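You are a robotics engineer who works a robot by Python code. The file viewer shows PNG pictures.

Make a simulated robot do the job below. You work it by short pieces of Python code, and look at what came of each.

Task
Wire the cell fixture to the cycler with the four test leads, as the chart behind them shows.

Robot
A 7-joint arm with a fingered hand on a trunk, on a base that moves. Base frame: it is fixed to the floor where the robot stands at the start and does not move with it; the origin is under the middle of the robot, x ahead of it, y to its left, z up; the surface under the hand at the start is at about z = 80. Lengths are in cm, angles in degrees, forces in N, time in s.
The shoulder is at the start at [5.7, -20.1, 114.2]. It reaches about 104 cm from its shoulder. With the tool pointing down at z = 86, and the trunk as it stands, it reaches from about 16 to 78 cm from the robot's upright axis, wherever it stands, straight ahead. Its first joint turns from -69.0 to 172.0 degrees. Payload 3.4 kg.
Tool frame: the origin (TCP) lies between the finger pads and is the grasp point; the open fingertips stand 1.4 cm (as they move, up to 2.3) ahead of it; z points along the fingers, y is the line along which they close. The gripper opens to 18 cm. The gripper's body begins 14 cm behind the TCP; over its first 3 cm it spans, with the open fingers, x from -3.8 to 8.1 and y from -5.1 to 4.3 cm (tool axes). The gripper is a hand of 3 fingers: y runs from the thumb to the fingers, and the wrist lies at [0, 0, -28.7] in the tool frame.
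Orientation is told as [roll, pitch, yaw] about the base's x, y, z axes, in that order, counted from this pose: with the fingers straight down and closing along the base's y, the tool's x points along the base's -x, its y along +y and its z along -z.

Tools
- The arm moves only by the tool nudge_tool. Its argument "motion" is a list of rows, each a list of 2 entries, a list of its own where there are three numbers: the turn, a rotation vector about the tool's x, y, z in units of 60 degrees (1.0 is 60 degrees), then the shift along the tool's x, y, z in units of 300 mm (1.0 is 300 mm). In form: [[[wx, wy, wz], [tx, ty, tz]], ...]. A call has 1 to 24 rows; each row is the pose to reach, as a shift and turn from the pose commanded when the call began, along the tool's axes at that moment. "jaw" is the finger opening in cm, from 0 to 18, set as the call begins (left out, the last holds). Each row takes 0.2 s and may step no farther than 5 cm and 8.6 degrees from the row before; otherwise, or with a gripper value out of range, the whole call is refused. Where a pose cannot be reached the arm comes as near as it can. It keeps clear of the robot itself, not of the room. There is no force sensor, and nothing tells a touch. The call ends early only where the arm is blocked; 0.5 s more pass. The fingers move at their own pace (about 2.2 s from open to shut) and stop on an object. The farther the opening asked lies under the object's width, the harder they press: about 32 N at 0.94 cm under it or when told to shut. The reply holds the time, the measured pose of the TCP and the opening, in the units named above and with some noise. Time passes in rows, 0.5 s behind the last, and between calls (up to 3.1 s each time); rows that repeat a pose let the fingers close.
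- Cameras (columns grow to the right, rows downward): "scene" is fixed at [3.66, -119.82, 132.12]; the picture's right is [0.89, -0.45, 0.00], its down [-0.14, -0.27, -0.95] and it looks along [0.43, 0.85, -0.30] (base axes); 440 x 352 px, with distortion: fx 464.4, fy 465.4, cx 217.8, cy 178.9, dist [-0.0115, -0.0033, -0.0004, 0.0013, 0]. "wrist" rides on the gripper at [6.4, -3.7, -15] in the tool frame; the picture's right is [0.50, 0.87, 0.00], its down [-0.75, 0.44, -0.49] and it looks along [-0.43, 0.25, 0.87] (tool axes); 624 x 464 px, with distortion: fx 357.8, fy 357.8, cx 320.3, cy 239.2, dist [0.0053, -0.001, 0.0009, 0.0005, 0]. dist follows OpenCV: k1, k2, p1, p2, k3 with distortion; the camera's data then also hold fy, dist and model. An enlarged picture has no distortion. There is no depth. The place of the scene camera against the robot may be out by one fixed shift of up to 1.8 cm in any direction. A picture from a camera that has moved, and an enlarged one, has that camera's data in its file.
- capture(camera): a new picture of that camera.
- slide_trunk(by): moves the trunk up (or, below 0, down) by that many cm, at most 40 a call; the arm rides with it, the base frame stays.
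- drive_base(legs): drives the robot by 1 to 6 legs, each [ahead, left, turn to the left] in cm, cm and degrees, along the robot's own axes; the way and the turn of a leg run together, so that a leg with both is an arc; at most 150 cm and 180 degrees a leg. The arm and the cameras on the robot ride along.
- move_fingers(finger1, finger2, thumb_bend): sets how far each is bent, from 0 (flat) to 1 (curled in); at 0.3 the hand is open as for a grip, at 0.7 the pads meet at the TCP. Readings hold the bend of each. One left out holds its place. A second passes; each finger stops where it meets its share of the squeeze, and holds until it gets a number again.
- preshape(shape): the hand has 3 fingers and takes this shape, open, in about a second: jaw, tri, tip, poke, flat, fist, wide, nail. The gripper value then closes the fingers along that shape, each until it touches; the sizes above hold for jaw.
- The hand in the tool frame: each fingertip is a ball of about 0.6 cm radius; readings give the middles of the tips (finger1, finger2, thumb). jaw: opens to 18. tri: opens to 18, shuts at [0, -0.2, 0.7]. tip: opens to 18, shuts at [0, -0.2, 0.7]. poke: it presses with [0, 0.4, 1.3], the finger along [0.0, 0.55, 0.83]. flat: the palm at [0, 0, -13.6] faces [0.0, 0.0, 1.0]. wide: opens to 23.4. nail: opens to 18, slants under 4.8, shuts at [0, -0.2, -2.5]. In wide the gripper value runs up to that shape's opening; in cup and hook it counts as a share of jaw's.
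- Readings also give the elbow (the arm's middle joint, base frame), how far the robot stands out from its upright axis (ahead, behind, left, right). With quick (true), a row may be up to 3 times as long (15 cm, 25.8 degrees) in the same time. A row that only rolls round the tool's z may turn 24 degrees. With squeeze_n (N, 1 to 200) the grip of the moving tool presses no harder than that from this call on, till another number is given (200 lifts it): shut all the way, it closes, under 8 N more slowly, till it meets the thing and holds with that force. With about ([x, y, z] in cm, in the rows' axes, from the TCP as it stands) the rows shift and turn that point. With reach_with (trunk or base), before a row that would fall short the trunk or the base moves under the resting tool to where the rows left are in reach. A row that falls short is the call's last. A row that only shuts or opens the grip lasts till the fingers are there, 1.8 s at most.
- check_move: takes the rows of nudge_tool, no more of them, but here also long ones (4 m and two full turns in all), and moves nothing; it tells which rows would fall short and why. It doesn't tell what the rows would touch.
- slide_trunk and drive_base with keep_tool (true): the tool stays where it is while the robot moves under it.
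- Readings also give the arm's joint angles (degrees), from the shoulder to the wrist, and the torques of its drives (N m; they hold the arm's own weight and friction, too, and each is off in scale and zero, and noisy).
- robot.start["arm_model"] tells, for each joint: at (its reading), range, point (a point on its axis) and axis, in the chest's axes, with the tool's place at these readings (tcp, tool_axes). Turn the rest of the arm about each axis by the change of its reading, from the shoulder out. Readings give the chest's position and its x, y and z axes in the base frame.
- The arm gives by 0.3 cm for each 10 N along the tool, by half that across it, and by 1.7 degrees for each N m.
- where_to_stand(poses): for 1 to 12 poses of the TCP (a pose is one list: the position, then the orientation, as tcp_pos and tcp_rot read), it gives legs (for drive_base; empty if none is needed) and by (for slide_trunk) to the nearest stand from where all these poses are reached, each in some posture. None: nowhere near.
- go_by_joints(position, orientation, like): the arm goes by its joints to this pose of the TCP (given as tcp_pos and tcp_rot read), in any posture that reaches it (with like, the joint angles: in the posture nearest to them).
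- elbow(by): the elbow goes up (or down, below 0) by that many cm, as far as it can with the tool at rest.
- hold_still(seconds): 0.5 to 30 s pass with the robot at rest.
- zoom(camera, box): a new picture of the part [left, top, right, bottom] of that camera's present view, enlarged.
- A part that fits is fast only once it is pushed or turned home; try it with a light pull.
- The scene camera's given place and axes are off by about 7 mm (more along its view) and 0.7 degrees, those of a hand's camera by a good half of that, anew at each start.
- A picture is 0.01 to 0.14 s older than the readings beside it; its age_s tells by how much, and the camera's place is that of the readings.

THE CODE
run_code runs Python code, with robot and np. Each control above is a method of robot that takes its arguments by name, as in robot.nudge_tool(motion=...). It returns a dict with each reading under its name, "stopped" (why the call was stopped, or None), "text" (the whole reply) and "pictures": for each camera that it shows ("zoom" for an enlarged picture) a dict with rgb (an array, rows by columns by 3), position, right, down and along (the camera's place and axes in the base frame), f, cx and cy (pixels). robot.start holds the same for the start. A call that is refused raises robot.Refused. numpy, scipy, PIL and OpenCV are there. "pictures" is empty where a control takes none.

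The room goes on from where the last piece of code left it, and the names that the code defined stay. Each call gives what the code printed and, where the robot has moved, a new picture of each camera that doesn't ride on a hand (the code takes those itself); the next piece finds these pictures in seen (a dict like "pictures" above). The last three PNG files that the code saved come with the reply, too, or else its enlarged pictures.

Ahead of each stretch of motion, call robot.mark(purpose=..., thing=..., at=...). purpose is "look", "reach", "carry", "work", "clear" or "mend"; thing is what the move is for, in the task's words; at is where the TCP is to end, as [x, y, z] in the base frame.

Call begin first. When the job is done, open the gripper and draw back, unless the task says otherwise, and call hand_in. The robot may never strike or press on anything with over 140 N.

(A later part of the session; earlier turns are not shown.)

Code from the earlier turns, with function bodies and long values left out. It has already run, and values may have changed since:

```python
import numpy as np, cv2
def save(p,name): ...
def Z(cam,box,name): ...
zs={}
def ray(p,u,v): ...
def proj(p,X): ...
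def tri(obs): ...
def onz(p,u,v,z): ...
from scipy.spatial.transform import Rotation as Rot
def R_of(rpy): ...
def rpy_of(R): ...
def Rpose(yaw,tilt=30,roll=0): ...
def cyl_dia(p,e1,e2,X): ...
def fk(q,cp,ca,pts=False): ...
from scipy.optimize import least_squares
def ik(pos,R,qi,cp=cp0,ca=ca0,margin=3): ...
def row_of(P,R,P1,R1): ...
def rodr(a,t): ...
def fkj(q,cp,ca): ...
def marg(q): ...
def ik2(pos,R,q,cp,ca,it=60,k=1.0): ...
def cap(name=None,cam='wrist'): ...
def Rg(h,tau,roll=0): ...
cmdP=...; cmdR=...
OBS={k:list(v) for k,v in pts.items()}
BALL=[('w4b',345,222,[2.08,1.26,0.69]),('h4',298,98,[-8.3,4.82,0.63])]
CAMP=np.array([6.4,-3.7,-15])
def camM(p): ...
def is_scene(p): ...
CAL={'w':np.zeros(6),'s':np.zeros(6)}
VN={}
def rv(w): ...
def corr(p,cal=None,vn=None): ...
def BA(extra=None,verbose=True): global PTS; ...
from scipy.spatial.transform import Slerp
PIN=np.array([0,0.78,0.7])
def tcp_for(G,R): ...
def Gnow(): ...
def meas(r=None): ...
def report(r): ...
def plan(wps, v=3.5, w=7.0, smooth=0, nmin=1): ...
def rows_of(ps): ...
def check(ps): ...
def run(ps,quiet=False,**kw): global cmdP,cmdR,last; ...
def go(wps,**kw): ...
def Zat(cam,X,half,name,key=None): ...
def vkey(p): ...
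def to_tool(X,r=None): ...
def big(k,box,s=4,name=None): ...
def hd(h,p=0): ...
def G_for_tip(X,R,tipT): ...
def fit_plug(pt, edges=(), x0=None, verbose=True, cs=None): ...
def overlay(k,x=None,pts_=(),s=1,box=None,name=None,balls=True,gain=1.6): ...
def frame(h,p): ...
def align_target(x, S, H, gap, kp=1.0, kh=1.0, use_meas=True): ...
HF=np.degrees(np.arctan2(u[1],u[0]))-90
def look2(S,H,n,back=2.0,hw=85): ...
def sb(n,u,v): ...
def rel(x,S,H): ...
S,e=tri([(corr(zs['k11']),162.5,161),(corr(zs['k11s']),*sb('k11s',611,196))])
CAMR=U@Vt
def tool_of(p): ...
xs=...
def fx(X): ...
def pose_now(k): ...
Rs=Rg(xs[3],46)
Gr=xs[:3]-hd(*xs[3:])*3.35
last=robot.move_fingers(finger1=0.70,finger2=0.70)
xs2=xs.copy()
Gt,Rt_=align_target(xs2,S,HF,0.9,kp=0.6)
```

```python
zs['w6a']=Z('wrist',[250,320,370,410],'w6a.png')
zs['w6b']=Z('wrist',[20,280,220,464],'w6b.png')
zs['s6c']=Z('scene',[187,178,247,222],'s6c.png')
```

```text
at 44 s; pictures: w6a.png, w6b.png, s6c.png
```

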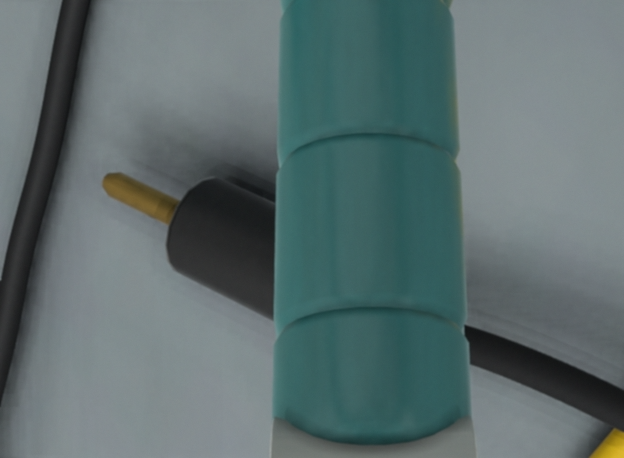

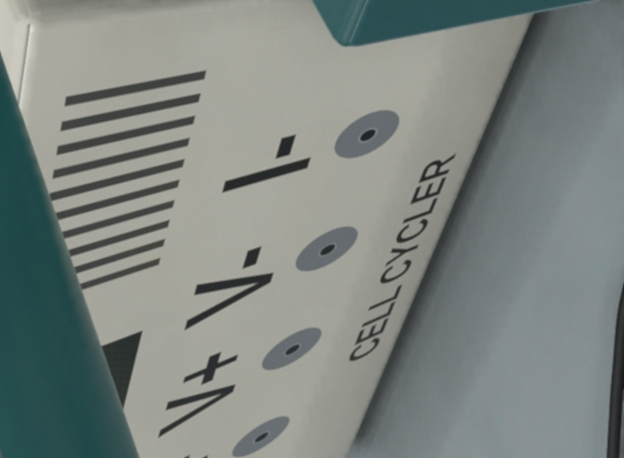

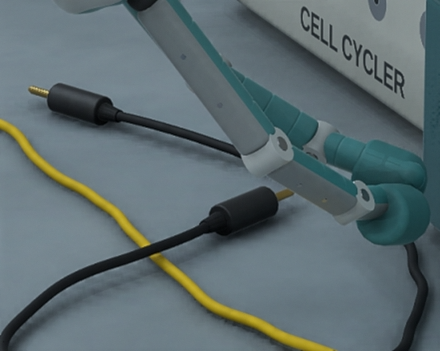

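```python
import inspect
def BA(verbose=True,sig=(.12,.12,.12,.1,.1,.1)):
    global PTS
    ks=list(OBS);vs=sorted({vkey(zs[a]) for k in ks for a,_,_ in OBS[k] if not is_scene(zs[a])})
    X0=np.array([tri([(corr(zs[a]),u,v) for a,u,v in OBS[k]])[0] for k in ks])
    def un(x):
        return {'w':x[:6],'s':x[6:12]},{v:x[12+6*i:18+6*i] for i,v in enumerate(vs)},x[12+6*len(vs):].reshape(-1,3)
    def f(x,rep=False):
        cal,vn,X=un(x);r=[x[:3]/0.3,x[3:6]/0.35,x[6:9]/1.0,x[9:12]/0.6]
        for v in vs: r.append(vn[v]/np.array(sig))
        cc={}
        for k,Xk in zip(ks,X):
            for a,u,v in OBS[k]:
                if a not in cc: cc[a]=corr(zs[a],cal,vn)
                e=(proj(cc[a],Xk)-[u,v]);r.append(e/(0.8 if is_scene(zs[a]) else 1.5))
                if rep and np.abs(e).max()>3: print('  res',k,a,e)
        for a,u,v,b in BALL:
            c=cal['w'];Xc=rv(c[3:]).T@(CAMR.T@(np.array(b)-CAMP)-c[:3]);p=zs[a]
            e=np.array([p['cx']+p['f']*Xc[0]/Xc[2]-u,p['cy']+p['f']*Xc[1]/Xc[2]-v]);r.append(e/6)
            if rep: print('  ball',a,e)
        D=dict(zip(ks,X))
        zb=[D[k][2] for k in ks if k.endswith('back')];r.append((np.array(zb)-80.63)/0.08)
        for grp in (['f1','f2','f3','f4'],['I+','V+','V-','I-']):
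            G=np.array([D[k] for k in grp if k in D]);r.append((G[:,2]-G[:,2].mean())/0.02);r.append((np.diff(G,2,axis=0)/0.02).ravel())
        return np.concatenate(r)
    s=least_squares(f,np.r_[CAL['w'],CAL['s'],np.concatenate([VN.get(v,np.zeros(6)) for v in vs]),X0.ravel()],loss='soft_l1')
    cal,vn,X=un(s.x);CAL.update(cal);VN.update(vn);PTS=dict(zip(ks,X));f(s.x,True)
    sd=np.sqrt(np.diag(np.linalg.inv(s.jac.T@s.jac)));print('cal',CAL,'sd',sd[:12],'cost',s.cost)
    if verbose:
        for k,e in zip(ks,sd[12+6*len(vs):].reshape(-1,3)): print(k,PTS[k],e)
OBS['I-']=[('w6b',367.5,135),('wc',173,131),('k9s',236,47)][:2]
OBS['V-']+=[('w6b',327.5,249.5),('k9s',193,30)];OBS['V+']+=[('w6b',292,349.5)];OBS['I+']+=[('w6b',261,437)]
OBS['f2']+=[('k18',207.5,131),('k14',203,129),('k11',162.5,161)];OBS['f1']+=[('k18',75,381),('k14',57,392),('k11',79,433)]
BALL+=[('k14',323,375,[-2.06,1.16,.77]),('k16',255,350,[-1.68,1.0,.65])]
BA()
u=PTS['f1']-PTS['f4'];HF=np.degrees(np.arctan2(u[1],u[0]))-90;u=PTS['I+']-PTS['I-'];HC=np.degrees(np.arctan2(u[1],u[0]))-90;print(HF,HC)
xs=fit_plug([('w6a',105,181,0),('s6c',204,227,5.8),('s6c',285,194,None)],[('w6a',176,271,.65),('w6a',270,317,.65),('w6a',222,177,.65),('w6a',273,201,.65),('s6c',232,234,.65),('s6c',274,214,.65),('s6c',222,204,.65),('s6c',262,187,.65)],x0=np.r_[71,0,80.6,5,0])
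print('L',onz(corr(zs['s6c']),29,89,80.63),onz(corr(zs['s6c']),117,115,80.63))
print('cyc top',onz(corr(zs['w6b']),30,25,94.5),tri([(corr(zs['wc']),85,249),(corr(zs['sc']),239,39)]))
```

```text
ball w4b [3.51 2.84]
  ball h4 [0.58 4.29]
  ball k1 [-3.51 -1.67]
  ball k14 [-2.55 -7.21]
  ball k16 [-1.25 -0.23]
cal {'w': array([-0.22,  0.27,  0.52, -0.12,  0.24, -0.17]), 's': array([ 1.03,  0.34,  0.85, -0.08,  0.29,  0.11])} sd [0.05 0.05 0.09 0.11 0.11 0.13 0.29 0.2  0.27 0.09 0.13 0.16] cost 37.35995553610183
f1 [73.21 -8.5  85.63] [0.09 0.09 0.08]
f2 [ 72.24 -13.93  85.63] [0.08 0.07 0.08]
f3 [ 71.26 -19.36  85.62] [0.07 0.07 0.08]
f4 [ 70.29 -24.79  85.62] [0.08 0.07 0.08]
I+ [80.67 20.8  85.78] [0.16 0.19 0.12]
V+ [80.2  15.32 85.77] [0.15 0.17 0.12]
V- [79.73  9.84 85.77] [0.14 0.16 0.12]
blueRtip [ 39.32 -45.98  80.62] [0.08 0.08 0.08]
redRtip [ 43.58 -48.9   80.63] [0.08 0.08 0.07]
blackRtip [ 57.16 -54.93  80.66] [0.08 0.08 0.07]
yelRtip [ 66.11 -36.64  80.73] [0.09 0.07 0.1 ]
blueRback [ 39.78 -40.18  80.69] [0.07 0.08 0.07]
redRback [ 44.26 -43.16  80.63] [0.08 0.08 0.06]
blackRback [ 58.18 -49.22  80.56] [0.08 0.07 0.07]
yelRback [ 66.39 -30.86  80.72] [0.08 0.07 0.09]
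blueLback [45.32 23.79 80.62] [0.14 0.23 0.07]
redLback [52.53 23.65 80.6 ] [0.15 0.24 0.08]
yelLback [61.09 36.06 80.66] [0.19 0.28 0.08]
blackLback [69.59 13.78 80.59] [0.14 0.15 0.08]
fixBR [ 69.73 -29.26  80.72] [0.09 0.08 0.1 ]
fixTR [ 69.63 -29.26  90.41] [0.1 0.1 0.1]
blackLtip [70.27 18.95 81.08] [0.28 0.39 0.39]
bolt [ 79.   -26.84  93.28] [0.16 0.1  0.17]
goldFR [ 72.19 -22.38  91.77] [0.12 0.1  0.13]
I- [79.27  4.36 85.77] [0.14 0.15 0.12]
-10.143850299401123 -4.8872103604386155
tip [70.71  1.11 80.86] heading 21.2 pitch 1.2 rms 0.029
L [66.43 19.35 80.63] [68.47 14.07 80.63]
cyc top [78.92 -2.05 94.5 ] (array([79.02, -2.12, 94.53]), [0.08805858196723444, 0.08805858196723255])
at 44 s; pictures: none, as the robot has not moved
```

```python
Rs=Rg(xs[3],38);Gr=xs[:3]-hd(*xs[3:])*3.5;Gr[2]=80.95;print(Gr)
robot.mark(purpose='mend',thing='black lead, right plug',at=tcp_for(Gr,Rs).tolist())
last=robot.move_fingers(finger1=0.642,finger2=0.642)
go([(np.array([66.5,-3,85.5]),Rg(15,40)),(Gr+[0,0,2.0],Rs)],v=3,w=7,smooth=0.5,squeeze_n=12)
Zat('wrist',Gr,90,'k19');Zat('scene',Gr+[0,0,0.5],37,'k19s');pose_now('k19')
overlay('k19',xs);overlay('k19s',xs,[],4,(125,115,315,225))
```

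```text
[67.45 -0.15 80.95]
t 47.3 stop None G [67.35 -0.2  82.91] err [-0.1  -0.04 -0.04] rot [-0.04  0.09 -0.19] 
  tips [[1.73, 1.0, 0.83], [-1.78, 0.98, 0.71]] bend [0.64, 0.64, 0.0] 
  q [78.2, 46.8, -92.5, 95.3, -125.3, 46.8, 40.5] tq [22.41, 3.51, 11.56, 1.84, 0.4, -0.23, -0.09]
G read [67.35 -0.2  82.91] G pic [67.19 -0.18 82.87] G cmd [67.45 -0.15 82.95]
at 47 s; pictures: scene, k19s.png, k19_o.png, k19s_o.png
```

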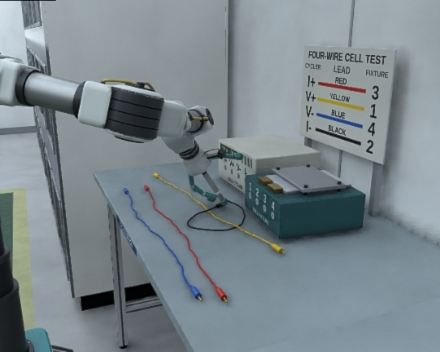

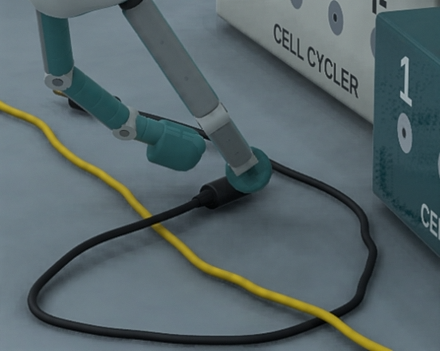

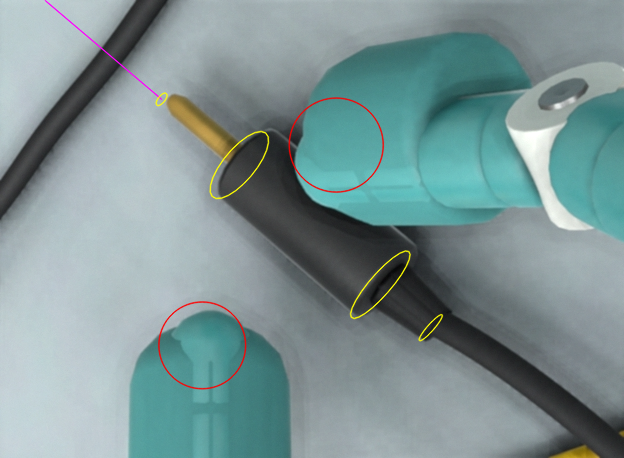

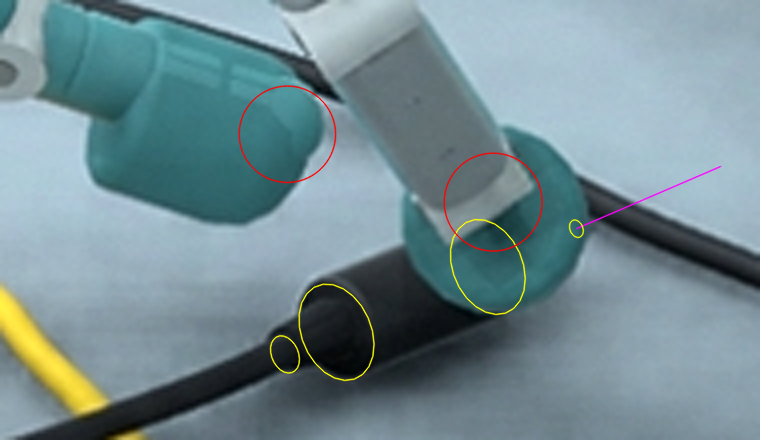

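```python
zs['k19s']['box']=(125,115,315,225)
xs=fit_plug([('k19',172,98,0),('k19',441,326,5.8),('k19s',*sb('k19s',280,347),5.8)],[('k19',223,202,.65),('k19',350,311,.65),('k19',277,131,.65),('k19',414,245,.65),('k19s',*sb('k19s',375,369),.65),('k19s',*sb('k19s',490,317),.65),('k19s',*sb('k19s',325,277),.65),('k19s',*sb('k19s',400,246),.65)],x0=xs)
P,R=tool_of(zs['k19']);Gp=P+R@PIN
Gr=xs[:3]-hd(*xs[3:])*3.5;print(Gr,Gr-Gp)
Gc=Gnow()+(Gr-Gp);Gc[2]=81.0
go([(Gc,Rs)],v=0.8)
Zat('wrist',Gr,90,'k20');Zat('scene',Gr+[0,0,0.5],37,'k20s');pose_now('k20')
overlay('k20',xs);overlay('k20s',xs,[],4,(125,115,315,225))
```

```text
tip [70.58  0.92 80.92] heading 21.3 pitch 0.3 rms 0.022
[67.32 -0.35 80.91] [ 0.13 -0.17 -1.96]
t 48.5 stop None G [67.41 -0.39 81.08] err [-0.17 -0.06  0.08] rot [ 0.04 -0.09 -0.19] 
  tips [[1.73, 1.0, 0.83], [-1.78, 0.98, 0.71]] bend [0.64, 0.64, 0.0] 
  q [76.3, 46.2, -92.6, 93.6, -126.6, 45.0, 40.5] tq [22.71, 3.93, 10.83, 1.98, 0.45, -0.33, 0.06]
G read [67.41 -0.39 81.08] G pic [67.51 -0.24 80.96] G cmd [67.58 -0.32 81.  ]
at 49 s; pictures: scene, k20s.png, k20_o.png, k20s_o.png
```

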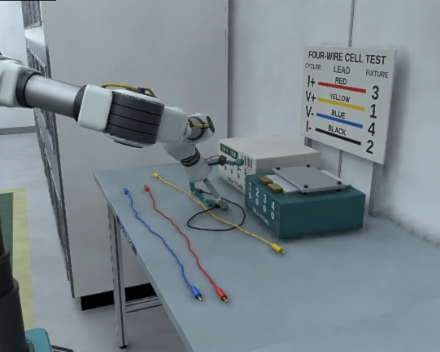

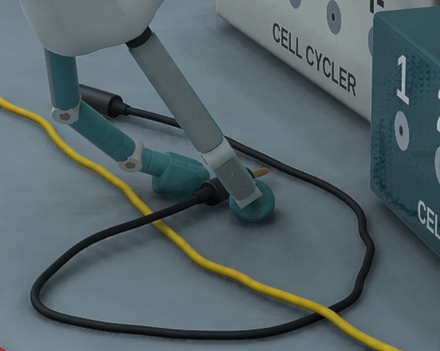

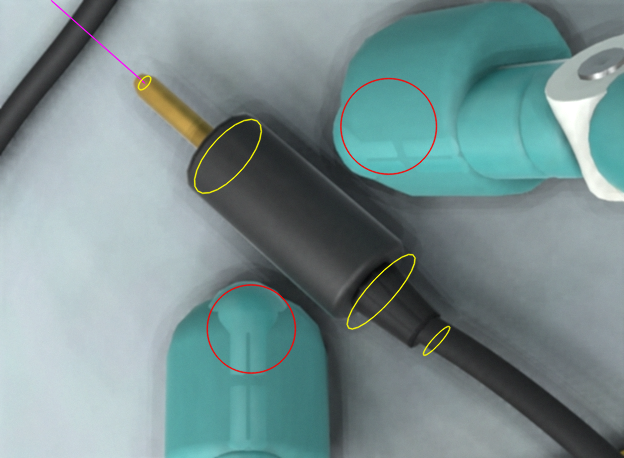

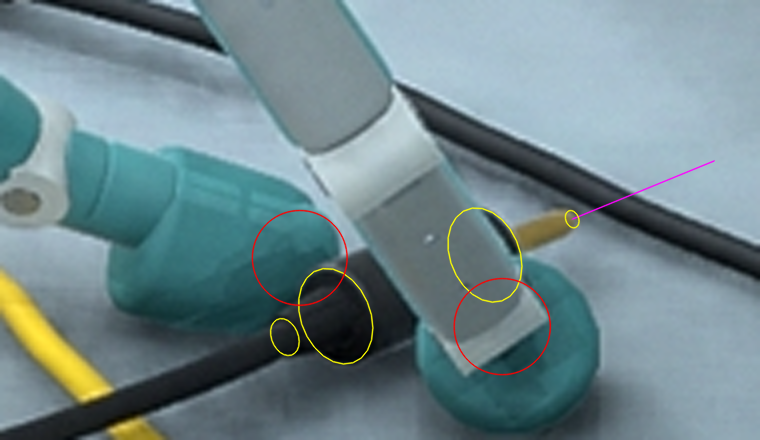

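```python
last=robot.move_fingers(finger1=0.70,finger2=0.70);report(last)
Zat('wrist',Gr,90,'k21');Zat('scene',Gr+[0,0,0.5],37,'k21s');pose_now('k21')
overlay('k21',xs);overlay('k21s',xs,[],4,(125,115,315,225))
```

```text
t 49.8 stop None G [67.41 -0.4  81.09] err [-0.17 -0.07  0.09] rot [ 0.04 -0.09 -0.19] 
  tips [[0.88, 0.44, 0.91], [-1.17, 0.59, 0.94]] bend [0.68, 0.67, 0.0] 
  q [76.3, 46.2, -92.6, 93.6, -126.6, 45.0, 40.5] tq [22.8, 3.38, 10.76, 2.04, 0.54, -0.19, -0.02]
G read [67.41 -0.4  81.09] G pic [67.51 -0.24 80.99] G cmd [67.58 -0.32 81.  ]
at 50 s; pictures: scene, k21s.png, k21_o.png, k21s_o.png
```

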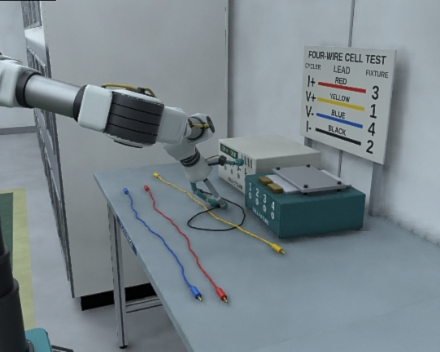

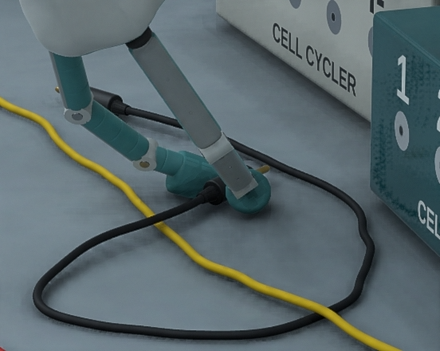

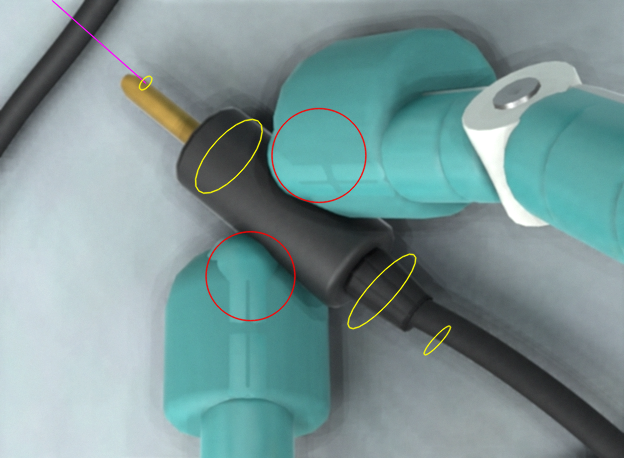

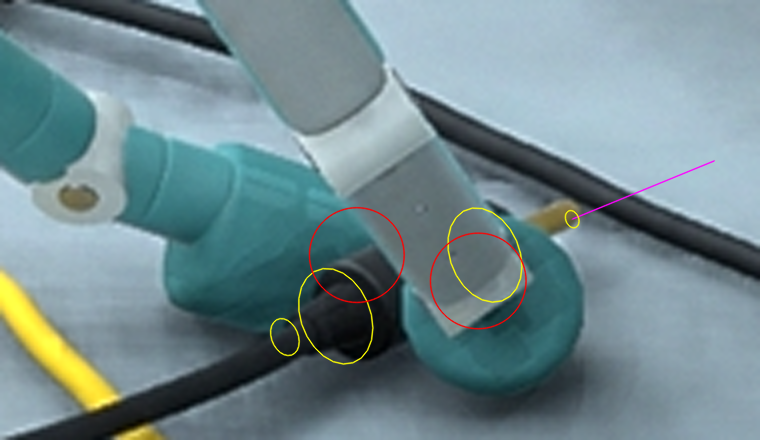

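```python
robot.mark(purpose='carry',thing='black lead, right plug, to fixture socket 2',at=[67,-12,86.5])
go([(Gnow()+[-0.3,-0.3,2.0],Rs)],v=0.6)
Zat('wrist',Gnow(),90,'k22');Zat('scene',Gnow()+[0,0,0],37,'k22s');pose_now('k22')
overlay('k22');overlay('k22s',None,[],4,(125,115,315,225))
```

```text
t 51.3 stop None G [67.26 -0.58 82.93] err [-0.02  0.05 -0.07] rot [ 0.04 -0.09 -0.19] 
  tips [[0.88, 0.48, 0.89], [-1.15, 0.75, 0.84]] bend [0.68, 0.67, 0.0] 
  q [79.0, 47.4, -93.4, 95.7, -124.9, 46.2, 40.6] tq [23.28, 3.09, 11.54, 1.74, 0.59, -0.27, -0.03]
G read [67.26 -0.58 82.93] G pic [67.28 -0.55 82.89] G cmd [67.28 -0.62 83.  ]
at 51 s; pictures: scene, k22s.png, k22_o.png, k22s_o.png
```

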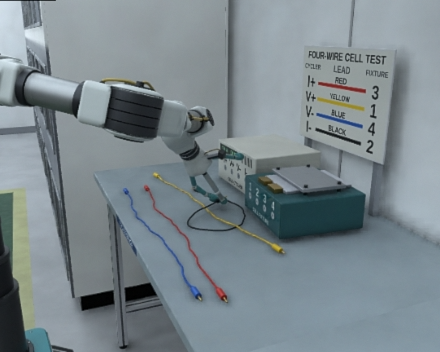

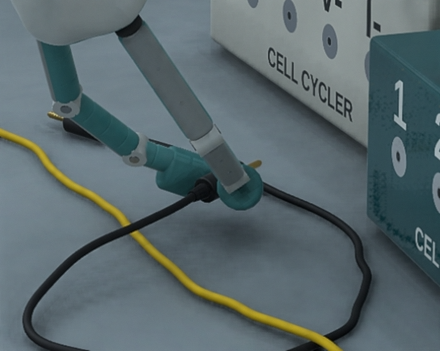

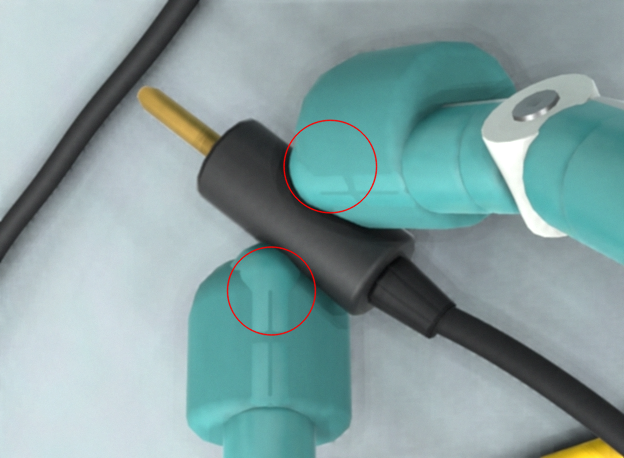

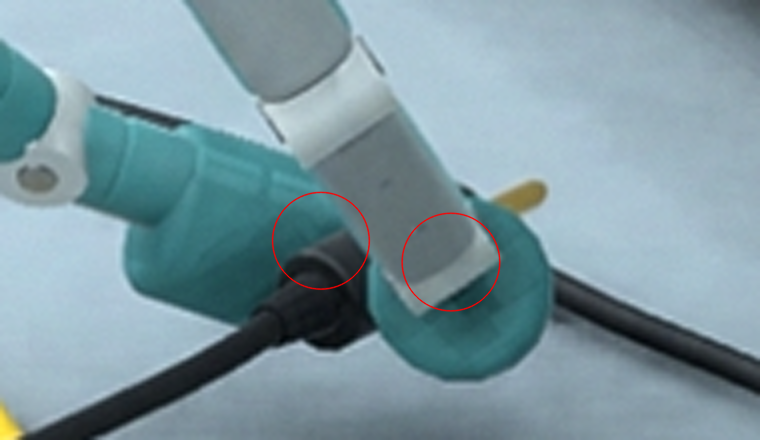

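```python
zs['k22s']['box']=(125,115,315,225)
x=fit_plug([('k22',142,92,0),('k22',445,321,5.8),('k22s',*sb('k22s',268,327),5.8),('k22s',*sb('k22s',543,189),0)],[('k22',200,190,.65),('k22',352,312,.65),('k22',255,121,.65),('k22',411,234,.65)])
def elev(x):
    P,R=meas()
    for f in last['fingertips'][:2]:
        X=P+R@np.array(f);dd=hd(*x[3:]);s_=(x[:3]-X)@dd;o=X-(x[:3]-dd*s_);print('  ball along %.2f left %.2f up %.2f'%(s_,o@np.cross([0,0,1],hd(x[3])),o[2]))
elev(x)
S=PTS['f2']
Gt,Rt_=align_target(x,S,HF,1.2,kp=1.0)
print(Gt,rpy_of(Rt_))
go([(np.array([65.8,-4,85.8]),Slerp([0,1],Rot.from_matrix([cmdR,Rt_]))(0.4).as_matrix()),(Gt-hd(HF)*1.2,Rt_),(Gt,Rt_)],v=1.6,w=4,smooth=0.8)
look2(S,HF,'k23',3.0,100)
```

```text
tip [70.52  0.9  82.85] heading 24.6 pitch 2.6 rms 0.030
  ball along 3.27 left -0.88 up 0.26
  ball along 3.39 left 1.16 up 0.14
[ 67.54 -13.07  85.87] [-35.41   0.15  76.46]
t 53.8 stop None G [ 67.58 -13.24  86.15] err [ 0.04 -0.17  0.28] rot [ 0.1   0.2  -0.26] 
  tips [[0.88, 0.48, 0.89], [-1.15, 0.75, 0.84]] bend [0.68, 0.67, 0.0] 
  q [79.5, 50.6, -87.9, 97.1, -132.0, 68.2, 68.9] tq [21.93, 2.92, 11.43, 1.15, 0.28, -0.13, -0.03]
box (126, 121, 316, 231) S wrist [185.02 133.27] S scene big [615.33 196.  ]
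at 54 s; pictures: scene, k23s.png, k23.png
```

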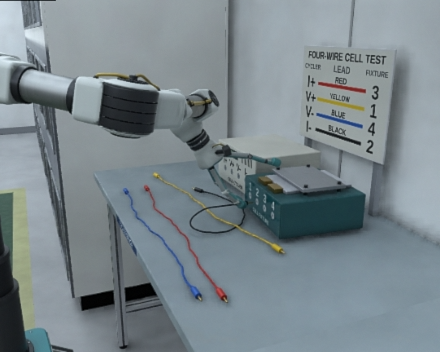

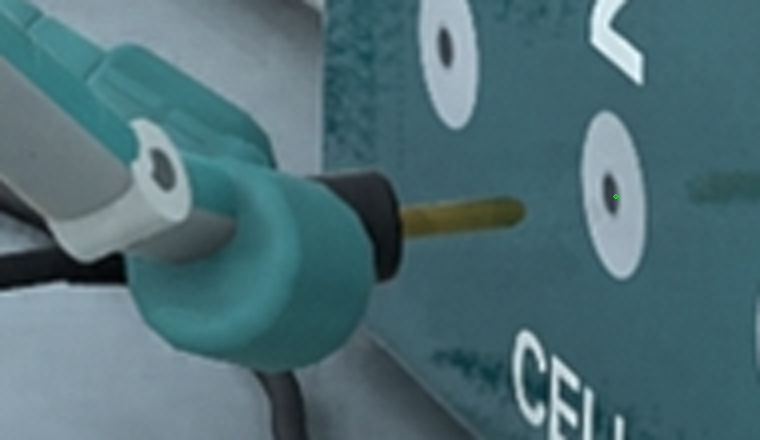

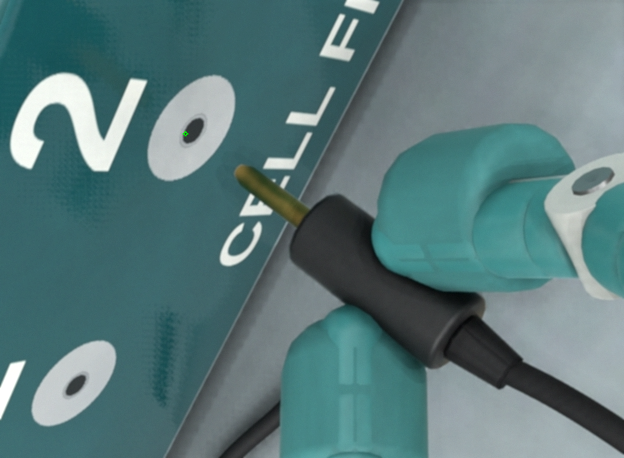

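```python
def local_cams(n,Sw,Ss):
    # shift the wrist view so that both rays meet at the socket
    cw,cs=corr(zs[n]),corr(zs[n+'s'])
    X,e=tri([(cw,*Sw),(cs,*sb(n+'s',*Ss))])
    o,d=ray(cs,*sb(n+'s',*Ss));Xs=o+d*((X-o)@d)
    o,d=ray(cw,*Sw);Xw=o+d*((Xs-o)@d)
    cw['position']=cw['position']+(Xs-Xw)
    return Xs,{n:cw,n+'s':cs}
def measure(n,H,Sw,Ss,tipw,tips,backw,axs,edges,edges_s=()):
    S,cs=local_cams(n,Sw,Ss)
    pt=[(n,*tipw,0),(n+'s',*sb(n+'s',*tips),0)]+([(n,*backw,5.8)] if backw else [])+[(n+'s',*sb(n+'s',*a),None) for a in axs]
    x=fit_plug(pt,[(n,*e,.65) for e in edges]+[(n+'s',*sb(n+'s',*e),.65) for e in edges_s],cs=cs,x0=np.r_[S-hd(H),H,0]);rel(x,S,H);elev(x)
    return S,x
S,x=measure('k23',HF,(193,130),(611,196),(237,170),(526,211),(513,373),[(402,222),(80,263)],[(294,263),(428,366),(335,196),(480,297)],[(378,172),(388,280)])
```

```text
tip [ 71.09 -13.73  85.58] heading -9.8 pitch 0.4 rms 0.014
gap 1.04 left 0.15 up -0.11  dyaw 0.4 pitch 0.4
  ball along 3.25 left -1.02 up 0.61
  ball along 3.36 left 1.03 up 0.49
at 54 s; pictures: none, as the robot has not moved
```

```python
robot.mark(purpose='work',thing='black lead, right plug, into fixture socket 2',at=(cmdP+hd(HF)*2.9).tolist())
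def force_est(r,ref):
    q=np.array(r['joint angles']);a,b,o,J=fkj(q,np.array(r['chest position']),np.array(r['chest axes']))
    dt=np.array(r['joint torques'])-np.array(ref['joint torques'])
    W=1/np.array([.6,.6,.5,.3,.1,.1,.06])
    F=np.linalg.lstsq((J[:3].T/100)*W[:,None],dt*W,rcond=None)[0];return F
ref=last
g1,_=align_target(x,S,HF,0.45,0,0,False);g2,_=align_target(x,S,HF,-0.7,0,0,False)
go([(g1,cmdR),(g2,cmdR)],v=0.35);print('F',force_est(last,ref))
look2(S,HF,'k24',2.0,100)
```

```text
t 55.8 stop None G [ 69.28 -13.6   85.94] err [ 0.05 -0.07 -0.04] rot [ 0.1   0.2  -0.26] 
  tips [[0.92, 0.62, 0.9], [-1.09, 0.86, 0.91]] bend [0.67, 0.67, 0.0] 
  q [81.0, 49.7, -89.1, 93.9, -130.5, 66.5, 67.2] tq [22.95, 3.51, 11.0, 0.4, 0.03, -0.2, 0.0]
F [ 1.28 -0.57 -0.35]
box (126, 125, 316, 235) S wrist [224.01 162.51] S scene big [540.41 204.56]
at 56 s; pictures: scene, k24s.png, k24.png
```

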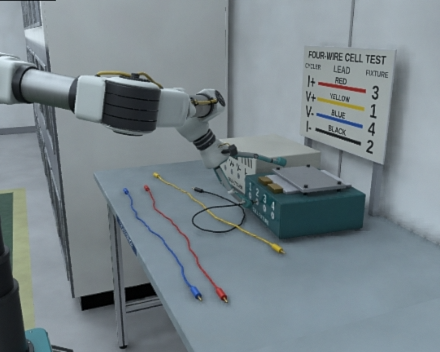

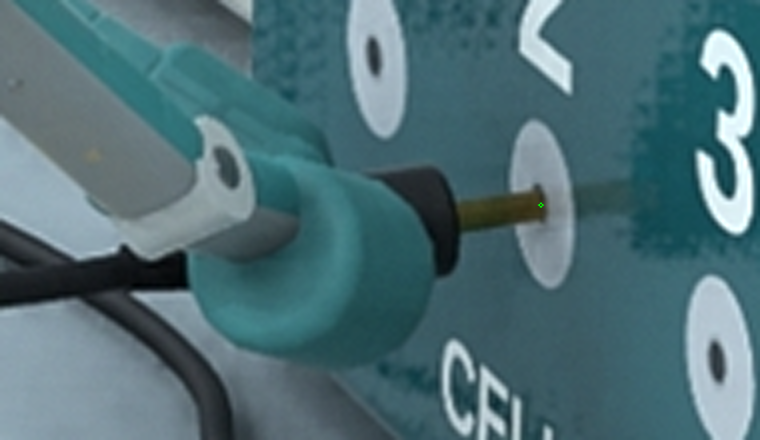

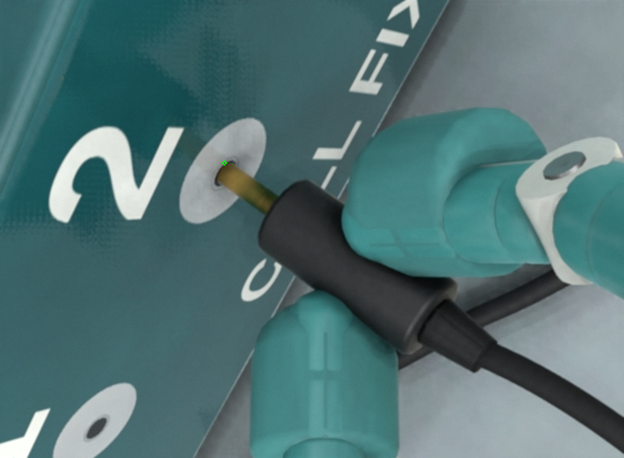

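```python
go([(Gnow()+hd(HF)*0.5,cmdR)],v=0.25);print('F',force_est(last,ref))
look2(S,HF,'k25',2.0,100)
```

```text
t 56.6 stop None G [ 69.59 -13.51  85.96] err [-0.13  0.11 -0.02] rot [-0.04  0.44 -0.06] 
  tips [[1.03, 0.83, 0.9], [-1.11, 1.05, 0.92]] bend [0.67, 0.66, 0.0] 
  q [81.0, 49.3, -89.0, 93.0, -130.1, 66.4, 66.5] tq [23.76, 2.41, 11.95, 0.11, -0.6, -0.66, -0.06]
F [ 4.34 -0.38 -0.31]
box (126, 125, 316, 235) S wrist [224.07 161.56] S scene big [540.41 204.56]
at 57 s; pictures: scene, k25s.png, k25.png
```

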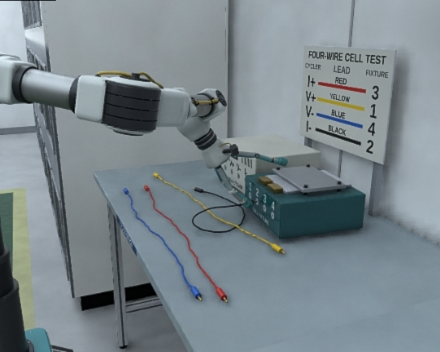

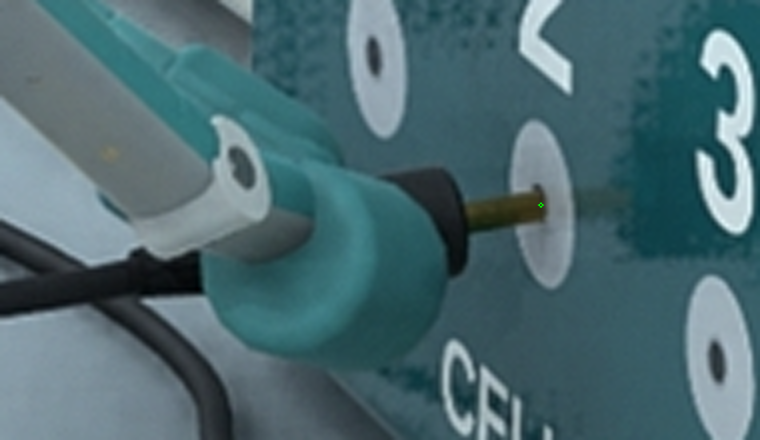

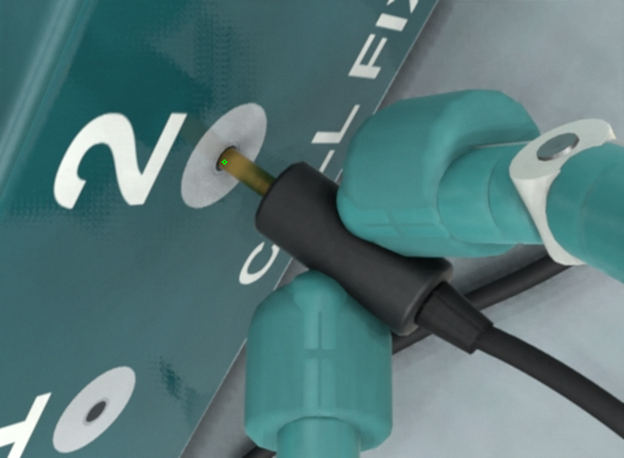

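```python
go([(Gnow()+hd(HF)*0.6+[0,0,0.12],cmdR)],v=0.25,squeeze_n=20);print('F',force_est(last,ref))
look2(S,HF,'k26',2.0,100)
```

```text
t 57.7 stop None G [ 69.95 -13.6   86.07] err [-0.36  0.13 -0.03] rot [ 0.05  0.41 -0.06] 
  tips [[0.98, 0.92, 0.87], [-0.95, 1.16, 0.98]] bend [0.67, 0.66, 0.0] 
  q [80.9, 48.8, -88.8, 91.7, -129.6, 66.1, 65.6] tq [24.65, 2.44, 12.37, -1.18, -1.3, -1.04, -0.01]
F [ 8.17 -1.05 -1.39]
box (126, 125, 316, 235) S wrist [220.93 160.9 ] S scene big [540.41 204.56]
at 58 s; pictures: scene, k26s.png, k26.png
```

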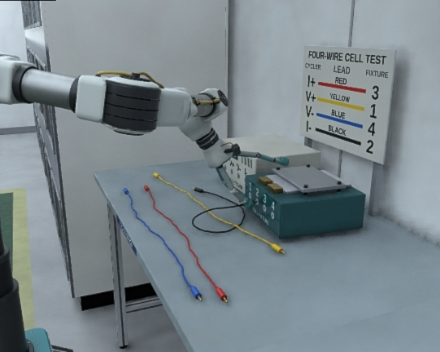

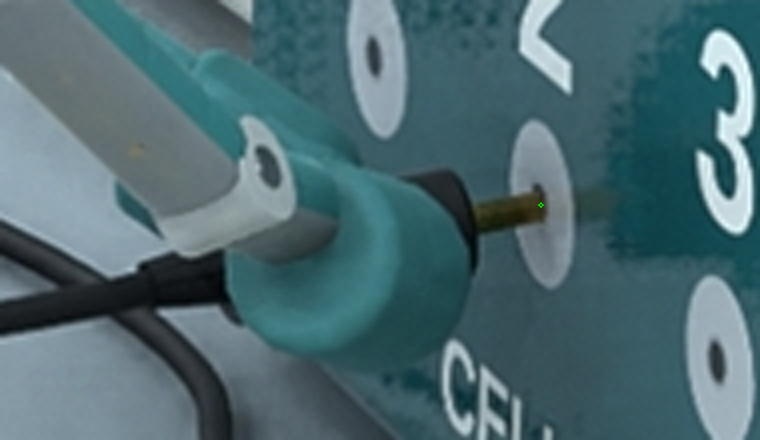

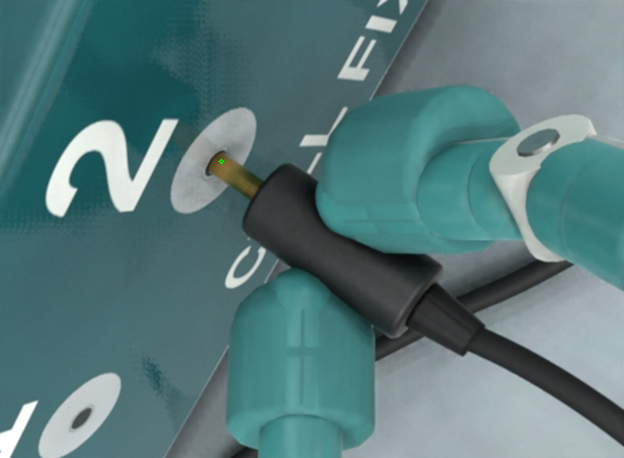

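```python
go([(Gnow()+hd(HF)*0.1+[0,0,0.2],cmdR),(Gnow()+hd(HF)*0.5+[0,0,0.28],cmdR)],v=0.22);print('F',force_est(last,ref))
look2(S,HF,'k27',2.0,100)
```

```text
t 58.8 stop None G [ 70.64 -13.77  86.51] err [-0.16  0.04  0.13] rot [ 0.05  0.41 -0.06] 
  tips [[0.92, 0.87, 0.89], [-0.93, 1.07, 0.91]] bend [0.67, 0.67, 0.0] 
  q [81.2, 48.4, -88.5, 90.5, -129.2, 65.9, 64.7] tq [24.52, 2.46, 11.32, -0.23, -0.59, -0.57, -0.05]
F [ 4.17 -0.81 -0.21]
box (126, 125, 316, 235) S wrist [219.4  159.98] S scene big [540.41 204.56]
at 59 s; pictures: scene, k27s.png, k27.png
```

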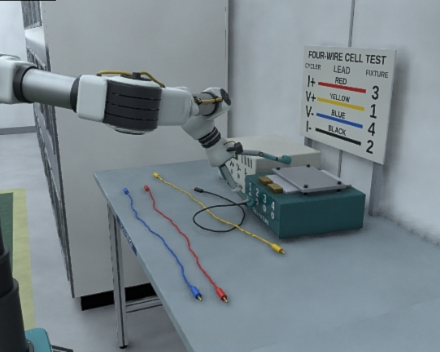

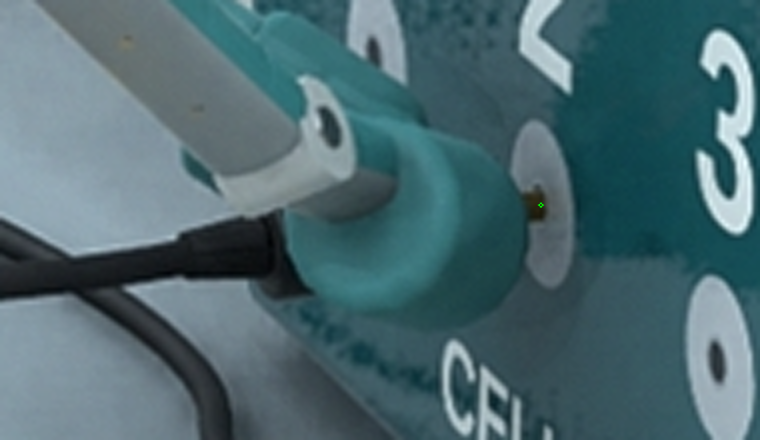

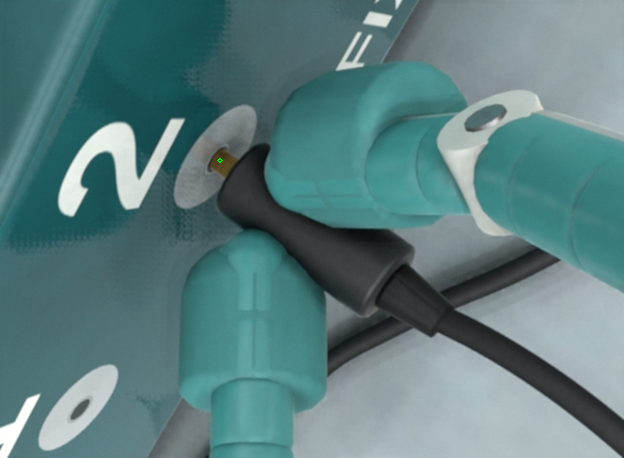

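```python
go([(Gnow()+hd(HF)*0.7+[0,0,-0.1],cmdR)],v=0.3);print('F',force_est(last,ref))
look2(S,HF,'k28',2.0,100)
```

```text
t 59.9 stop None G [ 71.36 -13.89  86.64] err [-0.13  0.05  0.36] rot [ 0.05  0.41 -0.06] 
  tips [[0.91, 0.81, 0.92], [-0.93, 1.07, 0.91]] bend [0.67, 0.67, 0.0] 
  q [81.2, 47.9, -88.3, 89.0, -128.8, 65.5, 63.8] tq [23.3, 2.38, 11.37, -0.91, -0.69, -0.82, -0.06]
F [ 6.38 -0.64 -2.64]
box (126, 125, 316, 235) S wrist [217.96 159.87] S scene big [540.41 204.56]
at 60 s; pictures: scene, k28s.png, k28.png
```

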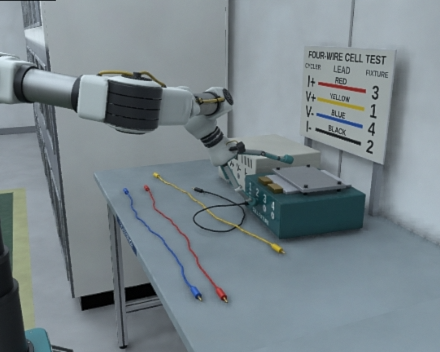

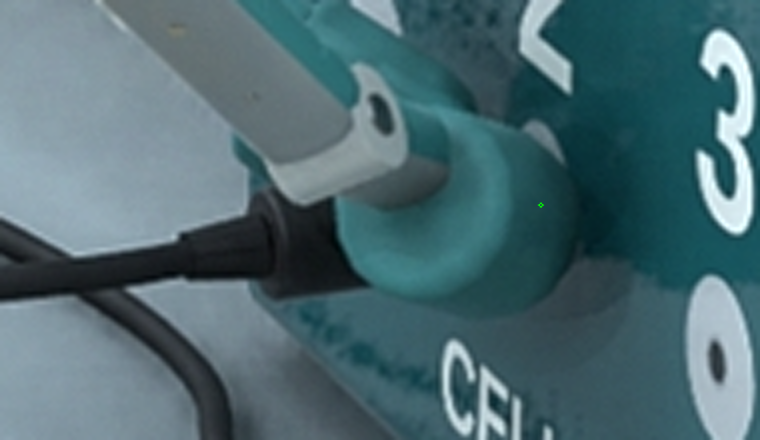

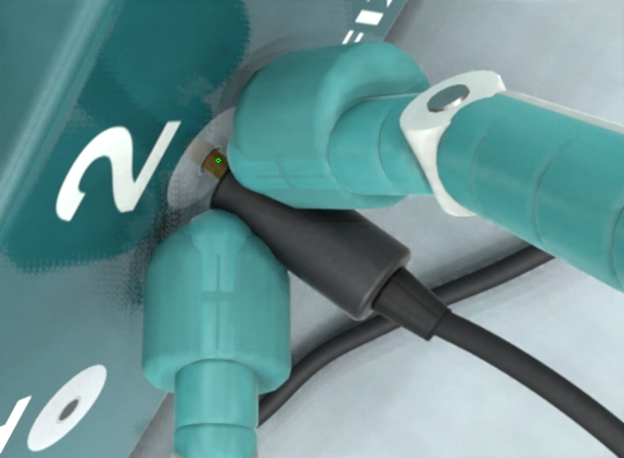

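```python
x=fit_plug([('k28',438,326,5.8),('k28s',*sb('k28s',183,256),5.8),('k28s',*sb('k28s',541,206),None)],[('k28',216,208,.65),('k28',355,317,.65),('k28',408,253,.65),('k28s',*sb('k28s',280,298),.65),('k28s',*sb('k28s',360,287),.65)],x0=np.r_[S+hd(HF),HF,0]);rel(x,S,HF);elev(x)
Rs=Rg(HF,35)
Gb=x[:3]-hd(*x[3:])*5.8+[0,0,-0.05];print(Gb)
last=robot.move_fingers(finger1=0.64,finger2=0.64);report(last)
go([(Gb,Rs)],v=0.9,w=4)
look2(S,HF,'k29',3.0,100);pose_now('k29')
overlay('k29',x,[S]);
```

```text
tip [ 73.43 -14.37  85.74] heading -12.2 pitch 2.7 rms 0.021
gap -1.37 left -0.07 up 0.05  dyaw -2.0 pitch 2.7
  ball along 2.01 left -0.88 up 0.80
  ball along 2.19 left 0.97 up 0.66
[ 67.76 -13.15  85.42]
t 60.7 stop None G [ 71.52 -13.89  86.22] err [ 0.03  0.05 -0.06] rot [-0.02  0.12 -0.16] 
  tips [[1.61, 1.1, 0.76], [-1.75, 1.02, 0.86]] bend [0.64, 0.64, 0.0] 
  q [81.1, 47.8, -88.4, 88.9, -129.2, 65.2, 64.0] tq [23.38, 3.2, 10.96, 1.8, 0.23, -0.03, 0.09]
t 62.3 stop None G [ 67.76 -13.06  85.5 ] err [-0.01  0.09  0.08] rot [-0.04 -0.2  -0.26] 
  tips [[1.63, 0.92, 0.74], [-1.65, 1.0, 0.74]] bend [0.64, 0.64, 0.0] 
  q [79.8, 51.6, -88.6, 96.8, -130.8, 65.0, 65.3] tq [21.45, 3.51, 11.66, 1.49, 0.34, -0.04, -0.03]
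box (131, 121, 321, 231) S wrist [184.09 120.53] S scene big [615.88 196.31]
G read [ 67.76 -13.06  85.5 ] G pic [ 67.83 -13.11  85.53] G cmd [ 67.76 -13.15  85.42]
at 62 s; pictures: scene, k29s.png, k29.png, k29_o.png
```

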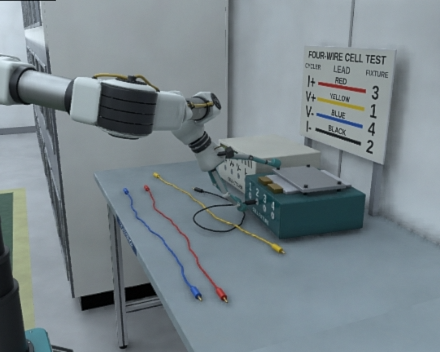

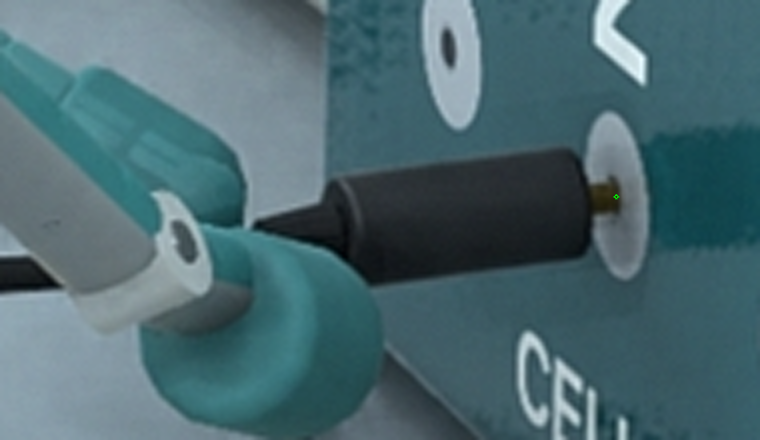

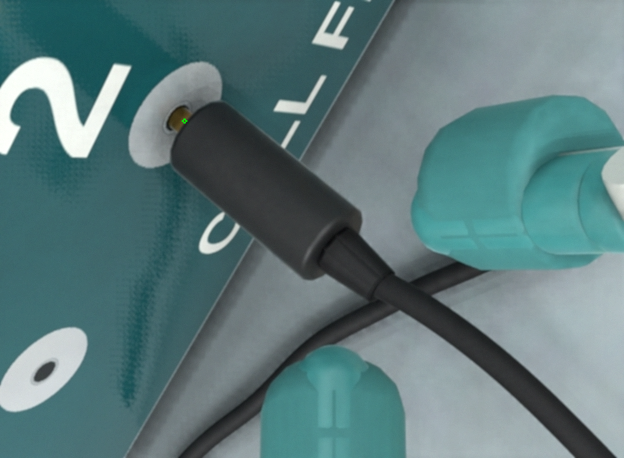

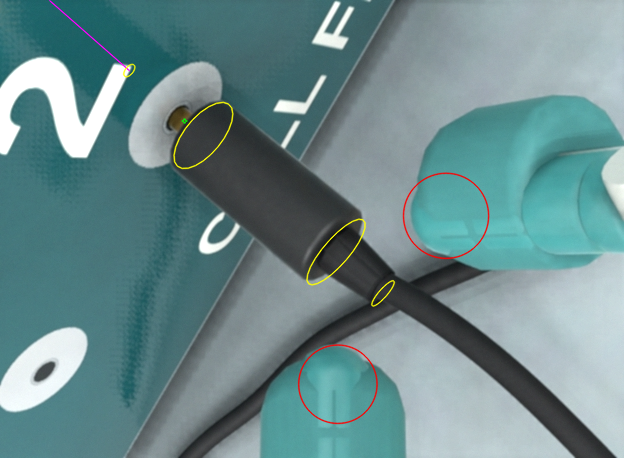

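```python
last=robot.move_fingers(finger1=0.70,finger2=0.70);report(last);ref=last
look2(S,HF,'k30',3.0,100)
go([(Gnow()+hd(HF)*0.8,cmdR)],v=0.3);print('F',force_est(last,ref))
look2(S,HF,'k31',3.0,100)
```

```text
t 63.6 stop None G [ 67.76 -13.05  85.37] err [-0.01  0.1  -0.05] rot [ 0.1  -0.02 -0.26] 
  tips [[0.73, 0.32, 0.81], [-0.81, 0.11, 0.72]] bend [0.7, 0.69, 0.0] 
  q [79.7, 51.6, -88.7, 96.8, -130.6, 65.1, 65.2] tq [23.67, 2.92, 12.2, 0.76, -0.36, -0.52, -0.01]
box (131, 121, 321, 231) S wrist [182.71 119.73] S scene big [615.88 196.31]
t 65.0 stop None G [ 68.35 -13.3   85.38] err [-0.19 -0.01 -0.04] rot [ 0.05  0.3  -0.06] 
  tips [[0.8, 0.35, 0.8], [-0.73, 0.4, 0.71]] bend [0.69, 0.69, 0.0] 
  q [79.7, 51.1, -88.5, 95.0, -129.6, 64.5, 63.7] tq [26.48, 3.88, 13.66, -1.5, -1.67, -1.04, 0.01]
F [ 5.75 -1.61  0.33]
box (131, 121, 321, 231) S wrist [180.76 117.49] S scene big [615.88 196.31]
at 65 s; pictures: scene, k30.png, k31s.png, k31.png
```

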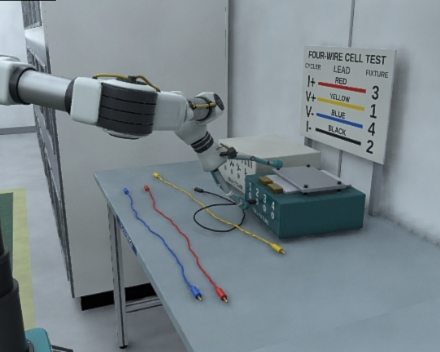

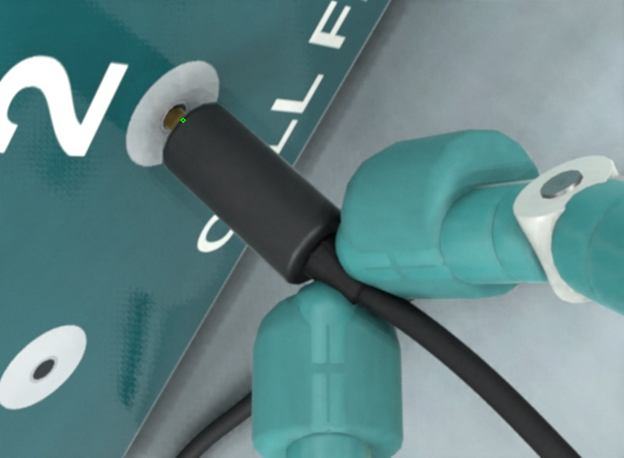

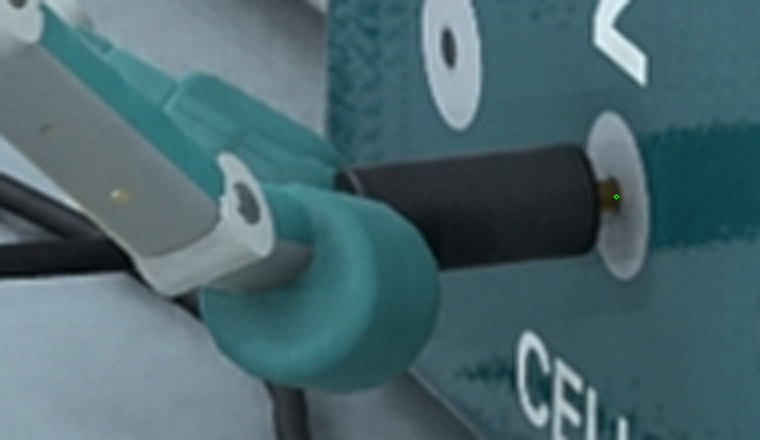

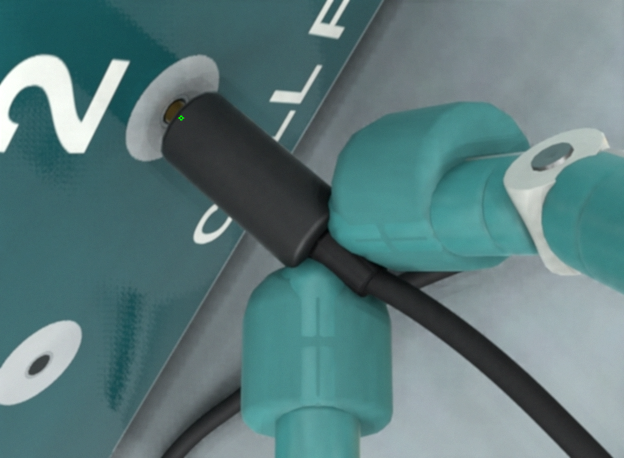

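```python
ref=dict(ref);ref['joint torques']=[21.6,3.4,11.4,1.55,0.3,-0.05,0.0]
print('F before',force_est(last,ref))
go([(Gnow()+hd(HF)*0.5,cmdR)],v=0.25);print('F',force_est(last,ref))
look2(S,HF,'k32',3.0,100)
```

```text
F before [ 8.94 -1.74  0.91]
t 66.1 stop None G [ 68.64 -13.45  85.43] err [-0.4  -0.07  0.01] rot [ 0.05  0.3  -0.16] 
  tips [[0.78, 0.73, 0.78], [-0.8, 0.64, 0.83]] bend [0.68, 0.68, 0.0] 
  q [79.7, 50.7, -88.3, 94.0, -129.3, 64.2, 63.0] tq [24.61, 3.82, 12.52, -1.41, -1.31, -1.18, -0.01]
F [ 9.48 -0.8  -2.15]
box (131, 121, 321, 231) S wrist [178.67 115.95] S scene big [615.88 196.31]
at 66 s; pictures: scene, k32s.png, k32.png
```

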